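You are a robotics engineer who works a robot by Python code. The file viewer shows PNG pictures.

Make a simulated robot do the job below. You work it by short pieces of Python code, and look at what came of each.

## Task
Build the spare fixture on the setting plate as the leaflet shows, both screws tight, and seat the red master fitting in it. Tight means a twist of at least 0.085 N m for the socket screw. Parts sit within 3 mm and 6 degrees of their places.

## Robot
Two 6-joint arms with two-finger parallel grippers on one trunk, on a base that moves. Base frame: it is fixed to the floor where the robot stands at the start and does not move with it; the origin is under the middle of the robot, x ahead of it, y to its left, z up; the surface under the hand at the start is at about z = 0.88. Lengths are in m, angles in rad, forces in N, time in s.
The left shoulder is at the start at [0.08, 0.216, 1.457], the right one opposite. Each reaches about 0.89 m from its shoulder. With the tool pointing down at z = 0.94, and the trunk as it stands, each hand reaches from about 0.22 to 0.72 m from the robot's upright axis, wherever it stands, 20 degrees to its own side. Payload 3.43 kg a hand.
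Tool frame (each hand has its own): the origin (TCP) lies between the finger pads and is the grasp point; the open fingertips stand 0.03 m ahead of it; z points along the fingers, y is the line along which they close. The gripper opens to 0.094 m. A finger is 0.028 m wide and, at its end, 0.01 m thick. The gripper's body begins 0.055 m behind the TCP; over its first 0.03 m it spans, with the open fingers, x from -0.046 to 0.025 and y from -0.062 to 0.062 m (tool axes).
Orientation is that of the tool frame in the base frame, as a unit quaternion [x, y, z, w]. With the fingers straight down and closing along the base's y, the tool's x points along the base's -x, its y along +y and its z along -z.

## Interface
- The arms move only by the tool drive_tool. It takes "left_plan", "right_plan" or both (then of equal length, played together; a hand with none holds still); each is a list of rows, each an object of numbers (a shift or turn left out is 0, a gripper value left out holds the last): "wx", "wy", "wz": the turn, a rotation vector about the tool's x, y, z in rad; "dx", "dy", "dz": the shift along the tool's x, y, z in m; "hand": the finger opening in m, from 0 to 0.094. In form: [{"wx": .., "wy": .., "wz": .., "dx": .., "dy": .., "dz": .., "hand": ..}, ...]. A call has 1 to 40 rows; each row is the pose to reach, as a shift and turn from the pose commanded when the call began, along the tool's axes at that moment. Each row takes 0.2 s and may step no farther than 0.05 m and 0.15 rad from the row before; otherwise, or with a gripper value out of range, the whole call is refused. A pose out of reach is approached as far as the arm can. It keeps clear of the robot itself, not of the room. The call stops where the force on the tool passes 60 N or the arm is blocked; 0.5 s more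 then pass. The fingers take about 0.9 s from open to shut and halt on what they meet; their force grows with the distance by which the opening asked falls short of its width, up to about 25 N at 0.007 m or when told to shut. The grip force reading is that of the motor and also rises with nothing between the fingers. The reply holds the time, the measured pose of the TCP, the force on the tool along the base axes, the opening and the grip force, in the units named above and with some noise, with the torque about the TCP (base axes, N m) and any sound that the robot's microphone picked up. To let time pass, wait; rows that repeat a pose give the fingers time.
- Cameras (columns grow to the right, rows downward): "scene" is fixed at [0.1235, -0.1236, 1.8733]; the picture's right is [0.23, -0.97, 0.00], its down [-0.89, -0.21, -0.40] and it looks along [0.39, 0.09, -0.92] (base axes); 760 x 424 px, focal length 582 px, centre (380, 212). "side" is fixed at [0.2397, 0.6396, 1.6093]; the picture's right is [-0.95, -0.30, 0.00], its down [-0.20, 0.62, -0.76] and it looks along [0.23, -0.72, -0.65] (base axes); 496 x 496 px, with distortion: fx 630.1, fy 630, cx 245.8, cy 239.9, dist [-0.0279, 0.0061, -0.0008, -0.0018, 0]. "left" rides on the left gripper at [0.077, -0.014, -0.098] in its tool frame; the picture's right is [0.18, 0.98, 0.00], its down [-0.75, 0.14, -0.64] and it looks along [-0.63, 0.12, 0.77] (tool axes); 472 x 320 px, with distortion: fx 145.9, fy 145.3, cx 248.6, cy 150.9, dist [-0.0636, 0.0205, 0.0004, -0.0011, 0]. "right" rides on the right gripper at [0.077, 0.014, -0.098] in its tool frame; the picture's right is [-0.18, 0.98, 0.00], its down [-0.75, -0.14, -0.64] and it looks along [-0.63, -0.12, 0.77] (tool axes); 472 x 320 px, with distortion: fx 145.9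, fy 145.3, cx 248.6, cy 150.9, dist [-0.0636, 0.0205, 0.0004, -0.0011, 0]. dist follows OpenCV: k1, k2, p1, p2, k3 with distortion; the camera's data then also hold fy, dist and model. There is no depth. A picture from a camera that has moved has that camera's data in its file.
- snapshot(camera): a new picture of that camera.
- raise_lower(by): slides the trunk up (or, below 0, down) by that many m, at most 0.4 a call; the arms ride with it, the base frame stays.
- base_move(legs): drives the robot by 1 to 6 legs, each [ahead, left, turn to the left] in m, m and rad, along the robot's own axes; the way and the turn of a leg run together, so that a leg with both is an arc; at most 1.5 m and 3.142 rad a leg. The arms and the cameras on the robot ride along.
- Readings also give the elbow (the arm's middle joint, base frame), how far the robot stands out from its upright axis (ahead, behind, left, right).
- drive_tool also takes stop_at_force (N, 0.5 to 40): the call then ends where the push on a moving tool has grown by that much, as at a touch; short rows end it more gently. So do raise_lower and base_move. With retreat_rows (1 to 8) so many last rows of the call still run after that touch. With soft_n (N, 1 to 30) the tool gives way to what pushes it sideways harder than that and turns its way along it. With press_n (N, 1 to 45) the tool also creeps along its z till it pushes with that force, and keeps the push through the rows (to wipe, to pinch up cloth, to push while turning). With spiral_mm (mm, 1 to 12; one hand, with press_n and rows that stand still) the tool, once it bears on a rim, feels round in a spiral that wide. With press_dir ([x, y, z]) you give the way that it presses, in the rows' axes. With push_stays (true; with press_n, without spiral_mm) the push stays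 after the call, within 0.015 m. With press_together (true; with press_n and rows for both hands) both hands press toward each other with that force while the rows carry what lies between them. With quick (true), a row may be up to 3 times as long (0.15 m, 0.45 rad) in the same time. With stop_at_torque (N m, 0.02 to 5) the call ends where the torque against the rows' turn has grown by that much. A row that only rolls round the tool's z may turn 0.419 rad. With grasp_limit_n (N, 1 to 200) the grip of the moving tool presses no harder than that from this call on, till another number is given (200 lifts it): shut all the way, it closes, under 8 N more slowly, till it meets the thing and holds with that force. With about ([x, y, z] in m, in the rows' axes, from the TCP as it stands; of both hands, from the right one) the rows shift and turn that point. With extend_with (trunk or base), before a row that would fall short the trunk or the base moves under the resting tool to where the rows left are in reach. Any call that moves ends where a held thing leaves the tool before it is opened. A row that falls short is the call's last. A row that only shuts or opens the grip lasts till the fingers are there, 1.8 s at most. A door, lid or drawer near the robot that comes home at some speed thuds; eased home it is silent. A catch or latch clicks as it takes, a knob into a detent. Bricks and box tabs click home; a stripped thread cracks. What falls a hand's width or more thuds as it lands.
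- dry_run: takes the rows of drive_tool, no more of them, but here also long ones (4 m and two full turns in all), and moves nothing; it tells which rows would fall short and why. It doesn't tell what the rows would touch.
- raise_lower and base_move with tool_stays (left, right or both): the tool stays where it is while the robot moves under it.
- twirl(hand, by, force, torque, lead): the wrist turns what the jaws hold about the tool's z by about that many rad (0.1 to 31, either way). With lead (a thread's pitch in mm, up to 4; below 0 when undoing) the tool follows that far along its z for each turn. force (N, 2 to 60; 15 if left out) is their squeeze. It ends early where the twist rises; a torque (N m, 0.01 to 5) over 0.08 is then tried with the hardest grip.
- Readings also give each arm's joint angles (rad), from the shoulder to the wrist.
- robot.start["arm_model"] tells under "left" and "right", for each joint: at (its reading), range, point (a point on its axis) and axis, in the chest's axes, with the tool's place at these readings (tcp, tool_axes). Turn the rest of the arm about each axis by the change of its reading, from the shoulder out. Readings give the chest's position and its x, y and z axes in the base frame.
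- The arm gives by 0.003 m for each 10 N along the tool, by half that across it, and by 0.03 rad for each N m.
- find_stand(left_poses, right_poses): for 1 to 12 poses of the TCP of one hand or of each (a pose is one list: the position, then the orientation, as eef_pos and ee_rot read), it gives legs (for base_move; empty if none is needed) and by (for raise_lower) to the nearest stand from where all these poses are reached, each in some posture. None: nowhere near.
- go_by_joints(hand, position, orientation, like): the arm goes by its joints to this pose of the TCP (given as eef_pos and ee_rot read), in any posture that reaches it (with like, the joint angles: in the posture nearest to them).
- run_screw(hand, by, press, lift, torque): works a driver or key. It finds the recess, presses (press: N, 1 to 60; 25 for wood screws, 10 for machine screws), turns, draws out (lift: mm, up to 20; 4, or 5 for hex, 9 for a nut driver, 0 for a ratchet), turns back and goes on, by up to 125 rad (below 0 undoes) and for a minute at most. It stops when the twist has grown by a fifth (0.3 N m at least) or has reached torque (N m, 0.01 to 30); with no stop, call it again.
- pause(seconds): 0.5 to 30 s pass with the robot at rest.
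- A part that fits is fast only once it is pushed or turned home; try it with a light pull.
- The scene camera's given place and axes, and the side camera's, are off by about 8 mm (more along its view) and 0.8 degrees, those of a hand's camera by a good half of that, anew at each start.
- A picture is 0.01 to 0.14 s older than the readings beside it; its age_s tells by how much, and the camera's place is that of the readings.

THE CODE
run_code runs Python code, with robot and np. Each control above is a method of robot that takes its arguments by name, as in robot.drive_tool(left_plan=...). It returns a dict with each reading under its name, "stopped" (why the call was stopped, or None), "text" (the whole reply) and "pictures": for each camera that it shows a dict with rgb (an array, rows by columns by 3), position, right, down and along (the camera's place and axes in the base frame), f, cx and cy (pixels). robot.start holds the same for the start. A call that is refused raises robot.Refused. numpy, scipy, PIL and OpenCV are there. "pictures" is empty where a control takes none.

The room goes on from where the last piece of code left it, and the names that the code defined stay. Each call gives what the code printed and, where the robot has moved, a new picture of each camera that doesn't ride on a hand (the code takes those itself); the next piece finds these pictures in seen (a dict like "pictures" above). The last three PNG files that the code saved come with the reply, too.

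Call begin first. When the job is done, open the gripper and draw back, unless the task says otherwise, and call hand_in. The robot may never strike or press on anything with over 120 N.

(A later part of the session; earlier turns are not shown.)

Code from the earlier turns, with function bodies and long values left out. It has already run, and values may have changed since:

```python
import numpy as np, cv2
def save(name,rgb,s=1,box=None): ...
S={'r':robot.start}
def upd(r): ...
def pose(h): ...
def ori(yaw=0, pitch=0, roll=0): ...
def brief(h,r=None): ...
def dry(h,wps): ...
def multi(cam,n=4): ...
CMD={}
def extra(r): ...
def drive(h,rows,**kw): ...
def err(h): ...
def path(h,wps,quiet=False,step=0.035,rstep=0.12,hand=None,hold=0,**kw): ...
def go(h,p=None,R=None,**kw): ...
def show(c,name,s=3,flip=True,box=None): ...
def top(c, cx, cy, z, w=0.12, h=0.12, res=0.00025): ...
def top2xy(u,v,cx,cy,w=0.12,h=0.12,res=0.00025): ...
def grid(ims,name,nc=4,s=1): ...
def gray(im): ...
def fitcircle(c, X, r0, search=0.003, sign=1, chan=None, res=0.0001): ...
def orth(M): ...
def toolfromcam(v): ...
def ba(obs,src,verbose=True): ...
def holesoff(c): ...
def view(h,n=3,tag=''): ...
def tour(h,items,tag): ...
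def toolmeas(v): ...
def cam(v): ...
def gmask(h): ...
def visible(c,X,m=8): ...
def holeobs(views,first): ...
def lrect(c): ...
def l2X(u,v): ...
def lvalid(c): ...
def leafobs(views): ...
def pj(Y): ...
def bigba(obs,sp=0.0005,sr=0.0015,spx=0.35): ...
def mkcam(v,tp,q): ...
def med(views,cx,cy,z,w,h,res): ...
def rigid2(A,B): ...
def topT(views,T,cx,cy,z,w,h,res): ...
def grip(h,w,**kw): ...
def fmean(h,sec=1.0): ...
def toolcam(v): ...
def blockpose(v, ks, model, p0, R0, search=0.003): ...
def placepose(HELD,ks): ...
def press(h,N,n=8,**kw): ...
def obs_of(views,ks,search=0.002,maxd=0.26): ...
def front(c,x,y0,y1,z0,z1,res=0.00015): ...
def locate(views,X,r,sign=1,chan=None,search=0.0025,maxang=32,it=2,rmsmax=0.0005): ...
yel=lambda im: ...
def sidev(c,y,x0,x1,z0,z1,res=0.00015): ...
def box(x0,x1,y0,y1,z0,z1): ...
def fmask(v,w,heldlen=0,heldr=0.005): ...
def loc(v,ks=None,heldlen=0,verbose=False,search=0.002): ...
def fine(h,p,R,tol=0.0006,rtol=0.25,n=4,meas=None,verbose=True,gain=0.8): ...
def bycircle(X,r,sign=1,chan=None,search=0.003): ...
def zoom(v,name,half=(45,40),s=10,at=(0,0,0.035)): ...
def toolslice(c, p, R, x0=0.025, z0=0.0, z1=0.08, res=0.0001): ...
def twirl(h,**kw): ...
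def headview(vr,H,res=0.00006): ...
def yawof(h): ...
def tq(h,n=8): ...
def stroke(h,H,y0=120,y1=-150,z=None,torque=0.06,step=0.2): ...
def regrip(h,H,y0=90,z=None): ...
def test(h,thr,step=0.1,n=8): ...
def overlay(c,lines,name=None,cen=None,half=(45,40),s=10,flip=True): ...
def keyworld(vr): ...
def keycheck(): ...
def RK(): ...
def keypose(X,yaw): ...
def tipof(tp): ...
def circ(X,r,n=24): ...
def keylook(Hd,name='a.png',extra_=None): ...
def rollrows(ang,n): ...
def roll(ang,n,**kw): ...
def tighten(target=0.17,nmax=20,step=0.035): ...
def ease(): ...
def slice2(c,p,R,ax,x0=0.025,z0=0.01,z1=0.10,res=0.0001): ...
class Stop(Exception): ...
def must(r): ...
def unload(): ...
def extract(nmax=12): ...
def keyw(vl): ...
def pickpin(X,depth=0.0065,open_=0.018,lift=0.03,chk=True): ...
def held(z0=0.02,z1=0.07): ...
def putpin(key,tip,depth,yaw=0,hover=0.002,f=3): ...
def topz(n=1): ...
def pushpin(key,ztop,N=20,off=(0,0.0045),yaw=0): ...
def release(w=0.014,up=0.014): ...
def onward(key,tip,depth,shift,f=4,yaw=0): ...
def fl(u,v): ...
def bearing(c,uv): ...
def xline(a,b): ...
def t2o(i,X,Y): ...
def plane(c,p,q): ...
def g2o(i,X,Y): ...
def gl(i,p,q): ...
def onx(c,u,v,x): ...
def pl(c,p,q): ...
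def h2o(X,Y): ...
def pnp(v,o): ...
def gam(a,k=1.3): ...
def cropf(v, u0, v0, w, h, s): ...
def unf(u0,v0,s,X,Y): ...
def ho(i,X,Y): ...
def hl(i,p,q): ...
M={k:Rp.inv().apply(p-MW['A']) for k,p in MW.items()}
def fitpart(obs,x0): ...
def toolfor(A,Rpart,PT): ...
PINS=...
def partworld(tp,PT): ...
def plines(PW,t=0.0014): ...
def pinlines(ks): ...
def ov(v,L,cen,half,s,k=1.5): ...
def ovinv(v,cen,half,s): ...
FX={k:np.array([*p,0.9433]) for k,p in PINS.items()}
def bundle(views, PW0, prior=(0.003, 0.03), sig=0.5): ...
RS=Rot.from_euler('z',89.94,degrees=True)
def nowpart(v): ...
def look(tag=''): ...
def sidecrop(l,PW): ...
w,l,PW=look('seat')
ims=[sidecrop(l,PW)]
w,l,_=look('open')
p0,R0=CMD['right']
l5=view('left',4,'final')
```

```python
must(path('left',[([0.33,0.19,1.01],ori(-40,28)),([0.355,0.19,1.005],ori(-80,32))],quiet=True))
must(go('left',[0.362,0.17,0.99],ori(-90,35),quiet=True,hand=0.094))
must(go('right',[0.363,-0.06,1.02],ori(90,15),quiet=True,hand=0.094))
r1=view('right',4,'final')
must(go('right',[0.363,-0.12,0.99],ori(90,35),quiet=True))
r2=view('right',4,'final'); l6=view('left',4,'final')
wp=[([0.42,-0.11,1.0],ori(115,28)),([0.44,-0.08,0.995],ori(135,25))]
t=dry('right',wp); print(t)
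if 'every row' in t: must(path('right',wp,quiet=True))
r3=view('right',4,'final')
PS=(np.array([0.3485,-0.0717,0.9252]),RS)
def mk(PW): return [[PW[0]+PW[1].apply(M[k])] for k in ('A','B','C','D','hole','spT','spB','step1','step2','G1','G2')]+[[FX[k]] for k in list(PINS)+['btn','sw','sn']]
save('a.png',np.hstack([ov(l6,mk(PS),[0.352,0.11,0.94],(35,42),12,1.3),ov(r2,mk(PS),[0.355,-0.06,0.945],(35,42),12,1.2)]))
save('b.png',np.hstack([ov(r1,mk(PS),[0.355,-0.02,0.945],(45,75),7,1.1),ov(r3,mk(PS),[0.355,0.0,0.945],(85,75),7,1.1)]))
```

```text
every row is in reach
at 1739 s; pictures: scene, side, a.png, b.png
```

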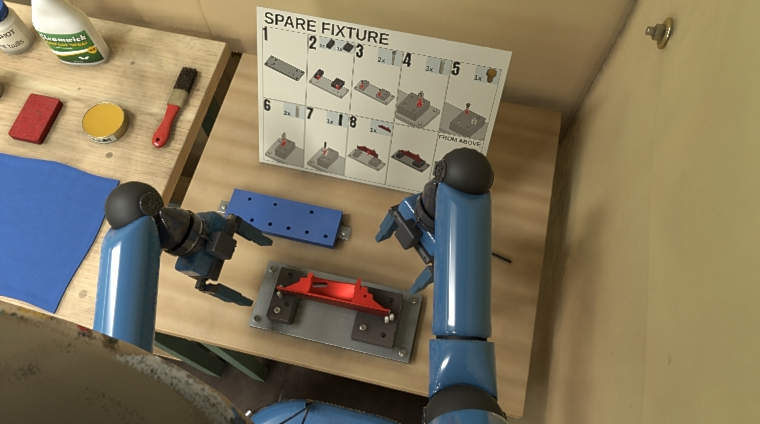

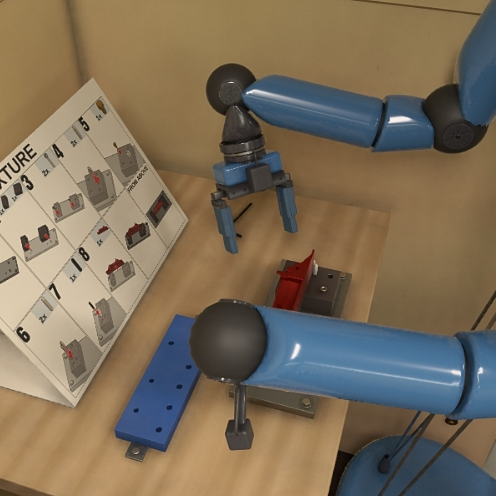

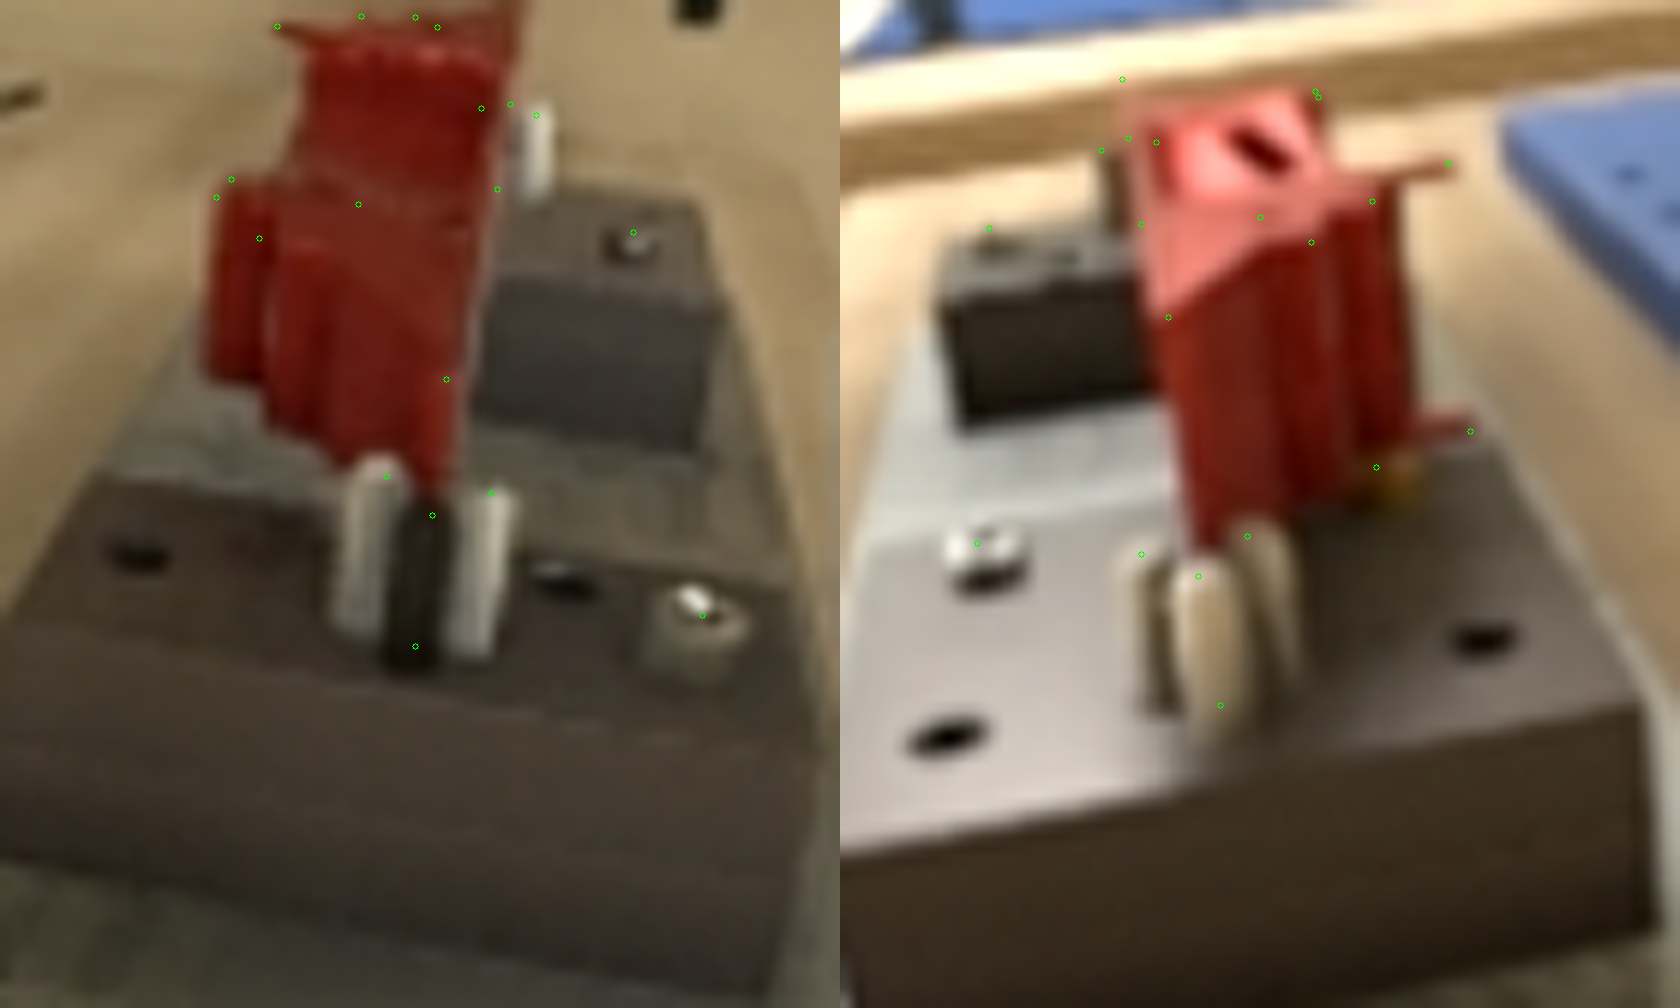

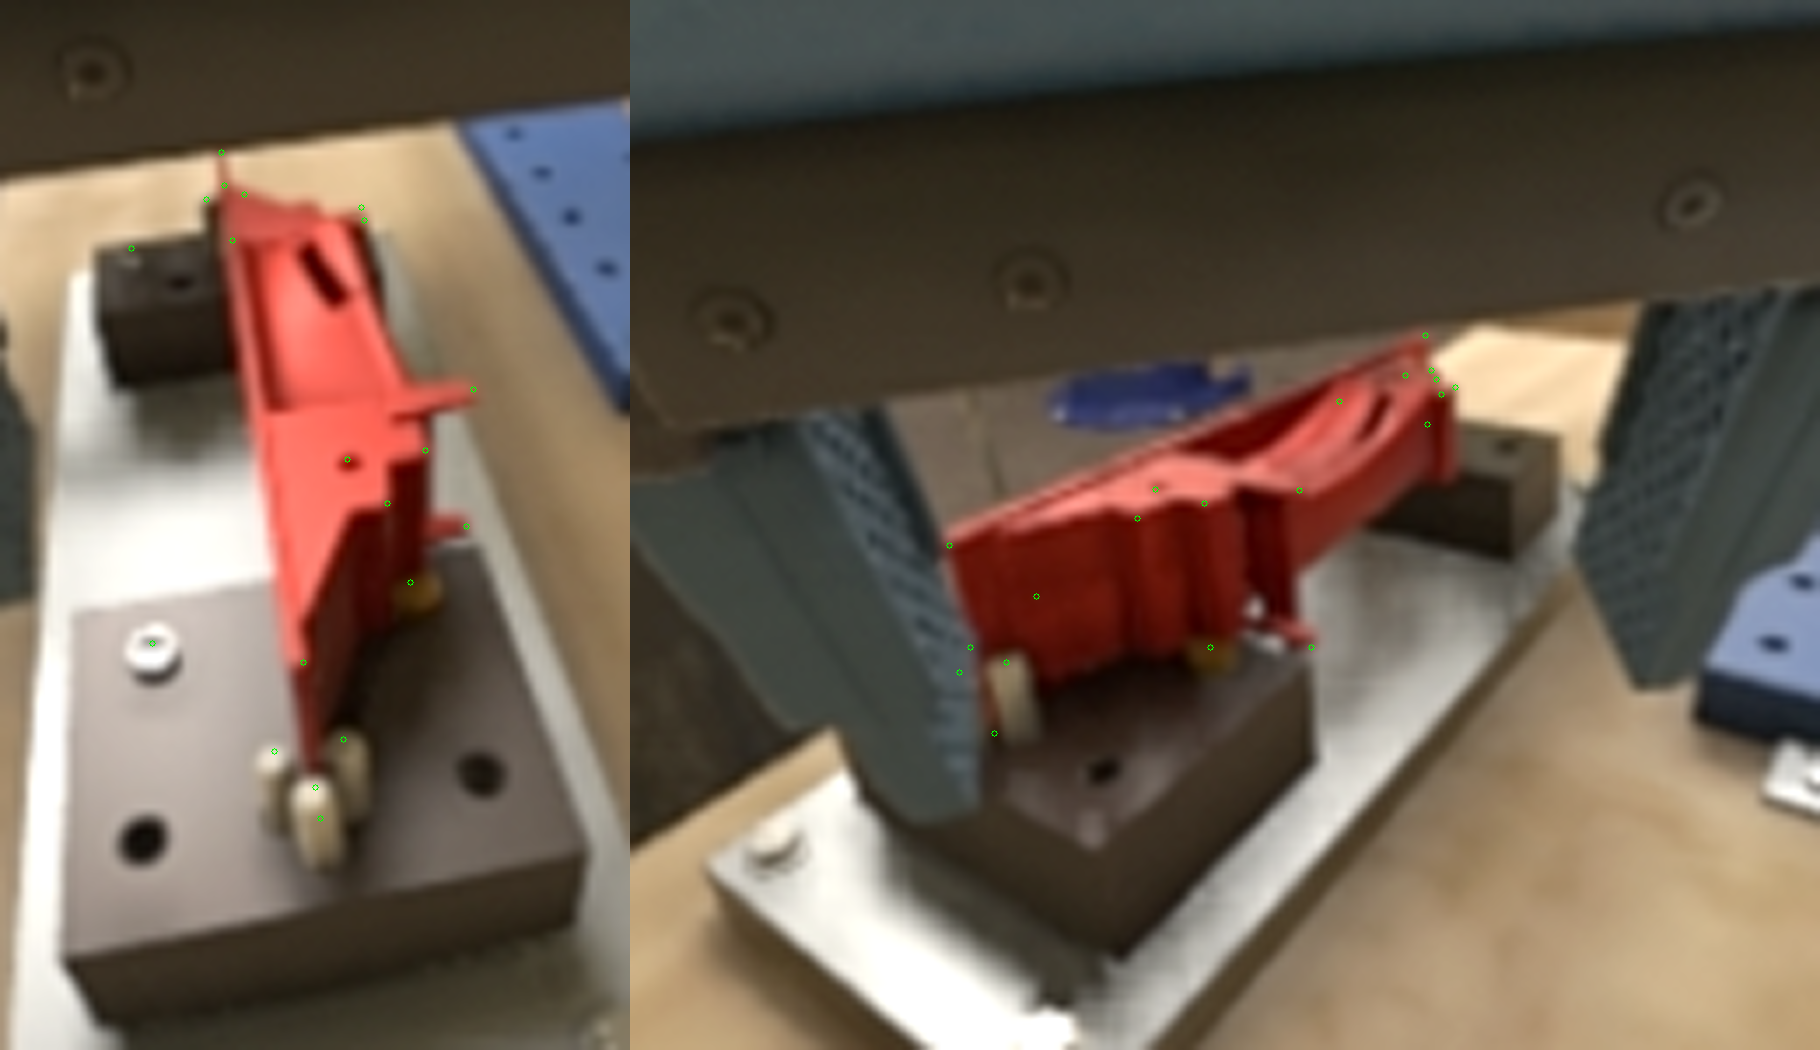

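```python
wl=[([0.38,0.25,1.02],ori(-55,22)),([0.44,0.32,1.05],ori(0,10))]
wr=[([0.46,-0.15,1.02],ori(90,15)),([0.46,-0.19,1.03],ori(45,12)),([0.46,-0.22,1.05],ori(0,10))]
print(dry('left',wl)); print(dry('right',wr))
must(path('left',wl,hand=0.094)); must(path('right',wr,hand=0.094))
r=upd(robot.pause(seconds=3)); print(extra(r))
sc=multi('scene',4); save('a.png',sc['rgb'],5,box=(215,100,560,385))
sd=multi('side',4); save('b.png',sd['rgb'],5,box=(200,220,380,430))
```

```text
every row is in reach
every row is in reach
t=1742.3 left p=[0.4404 0.3173 1.0543] z=[ 0.1812  0.002  -0.9834] yaw=-0.0 F=[1.0, -0.4, -0.8] T=[0.0, -0.02, -0.02] w=0.0937 gf=0.1 stop=None
     err mm/deg [ 0.4 -2.7  4.3] [ 0.11 -0.44  0.01]
t=1747.0 right p=[ 0.4604 -0.2197  1.0499] z=[ 0.1714  0.     -0.9852] yaw=0.0 F=[-0.4, -1.2, -0.5] T=[-0.03, 0.01, 0.04] w=0.0937 gf=0.0 stop=None
     err mm/deg [ 0.4  0.3 -0.1] [-0.    0.13 -0.  ]
[]
at 1750 s; pictures: scene, side, a.png, b.png
```

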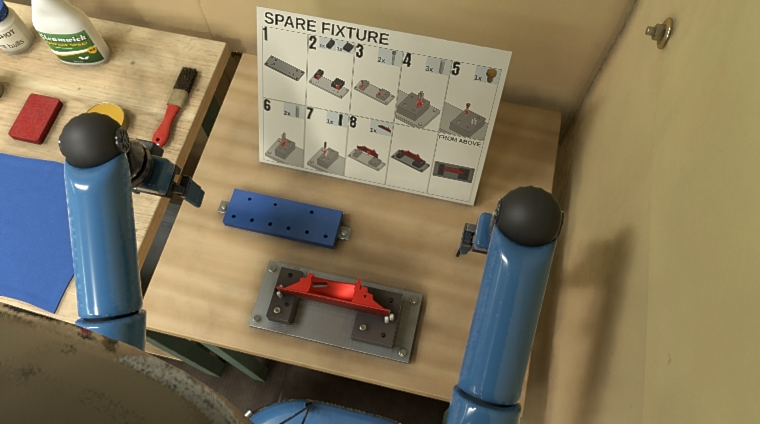

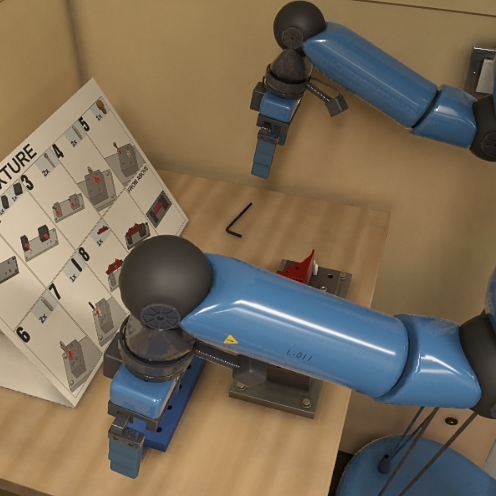

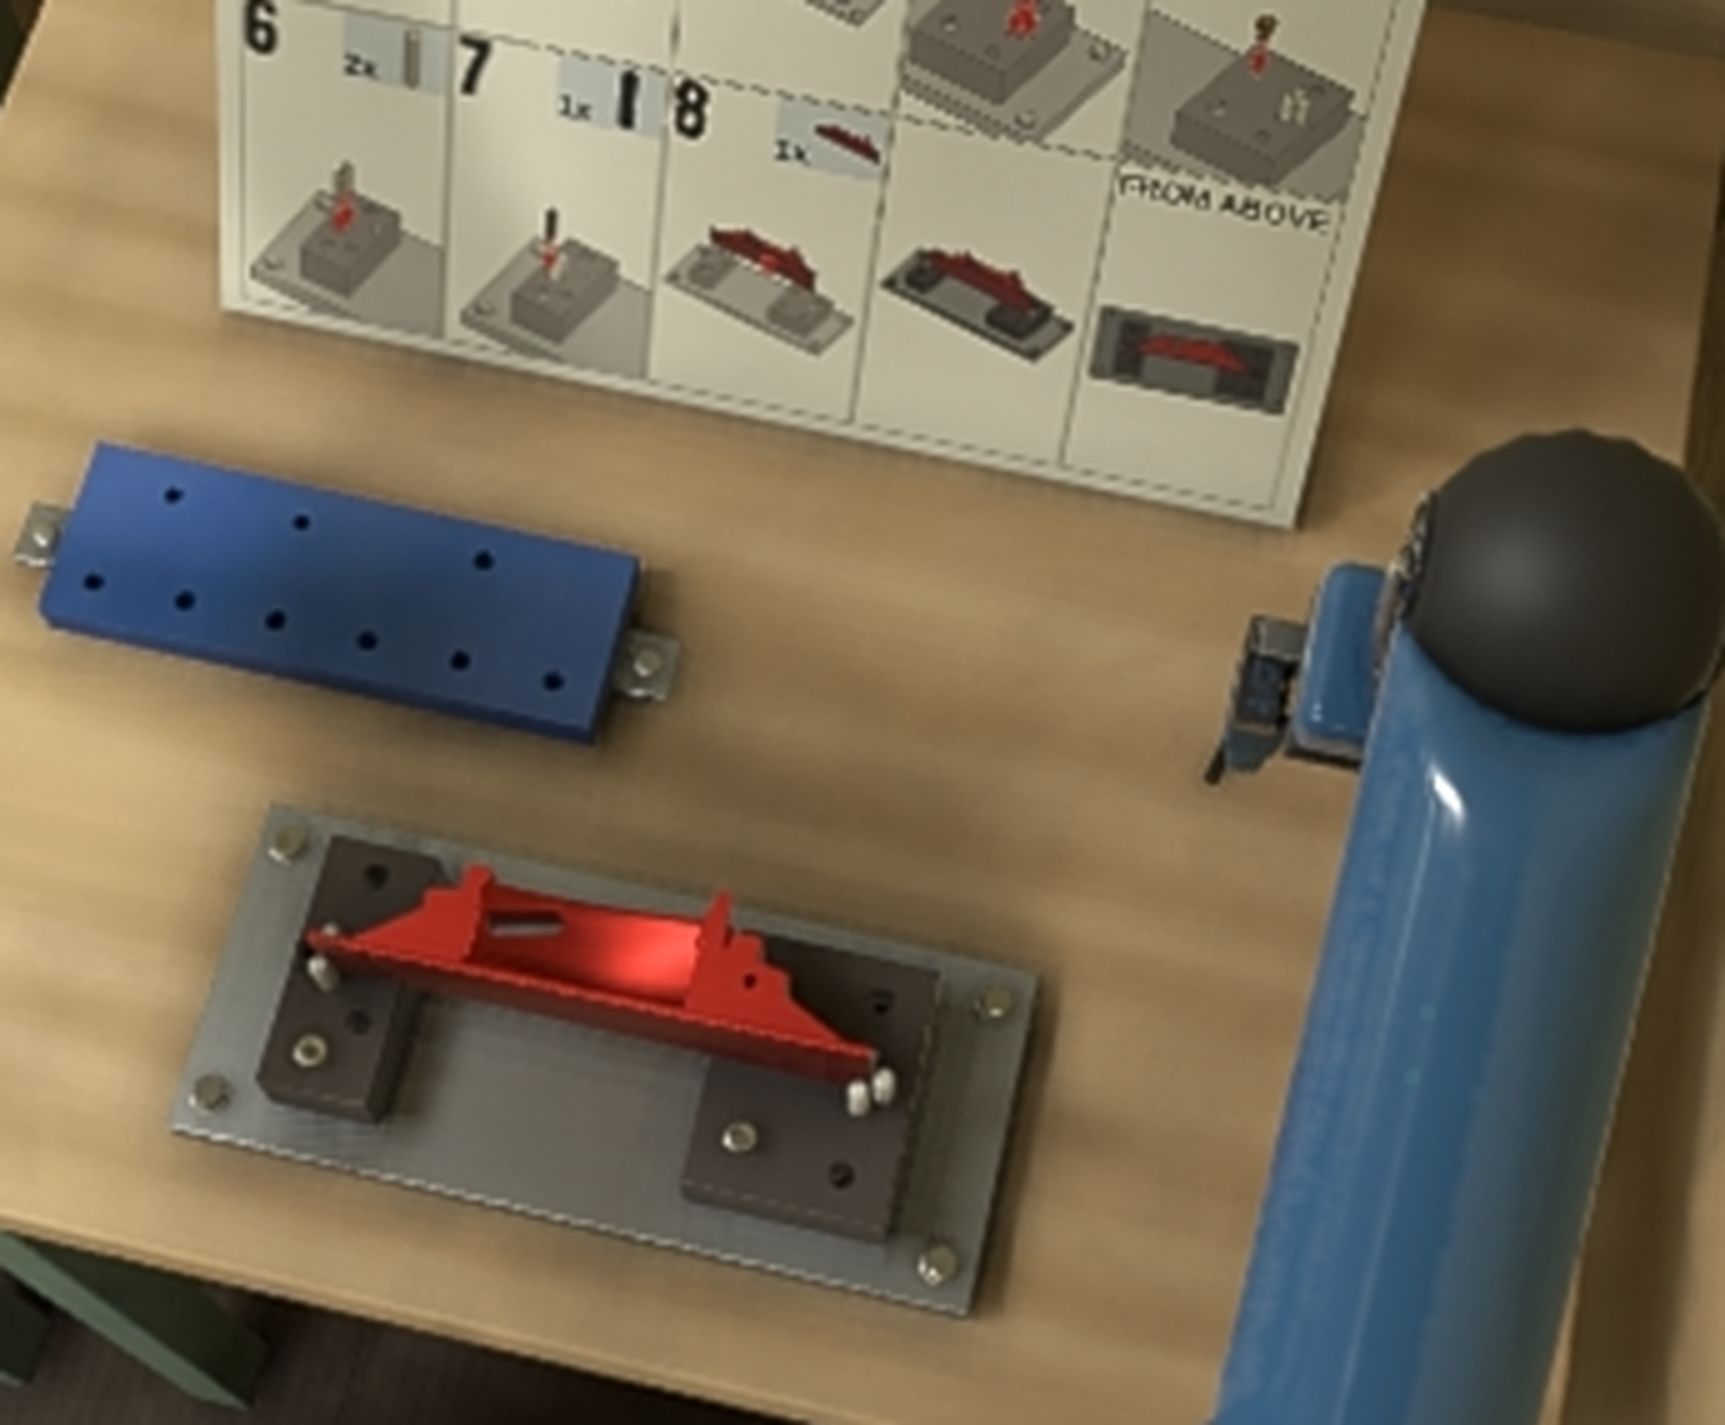

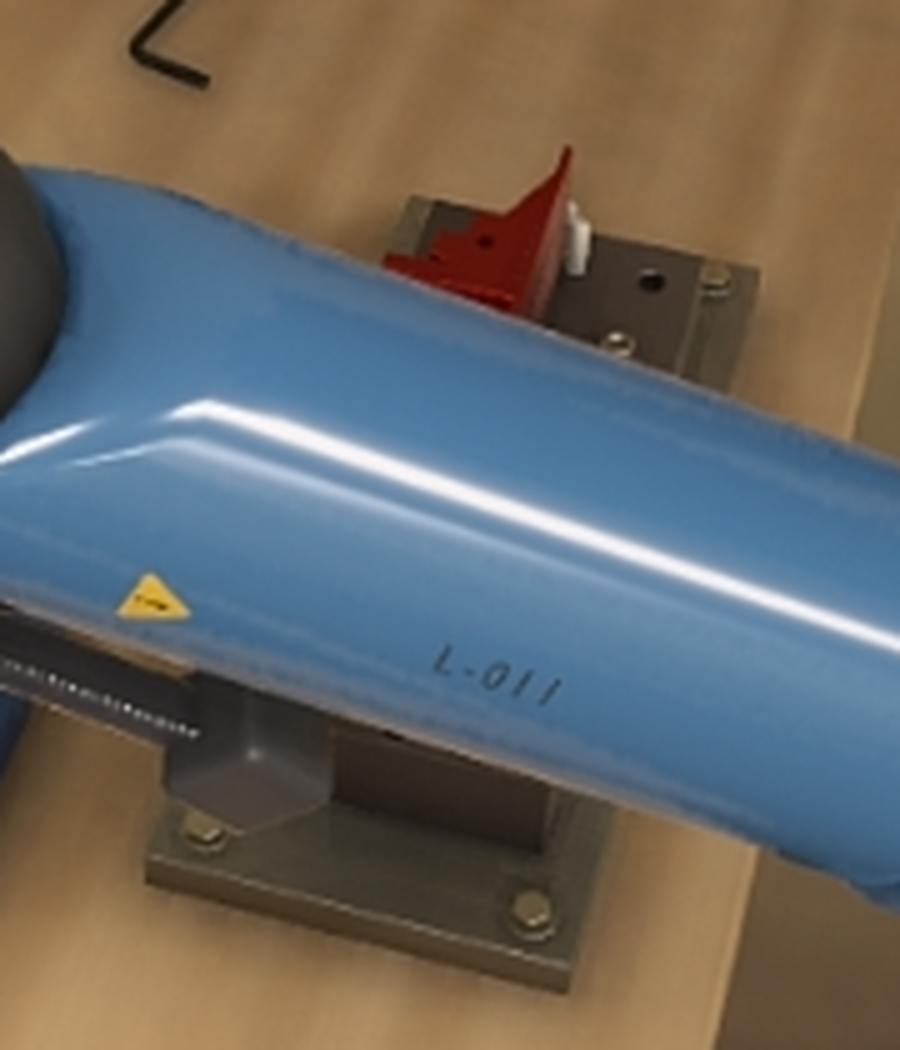

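Request:
hand_in()

```text
Handed in.
```

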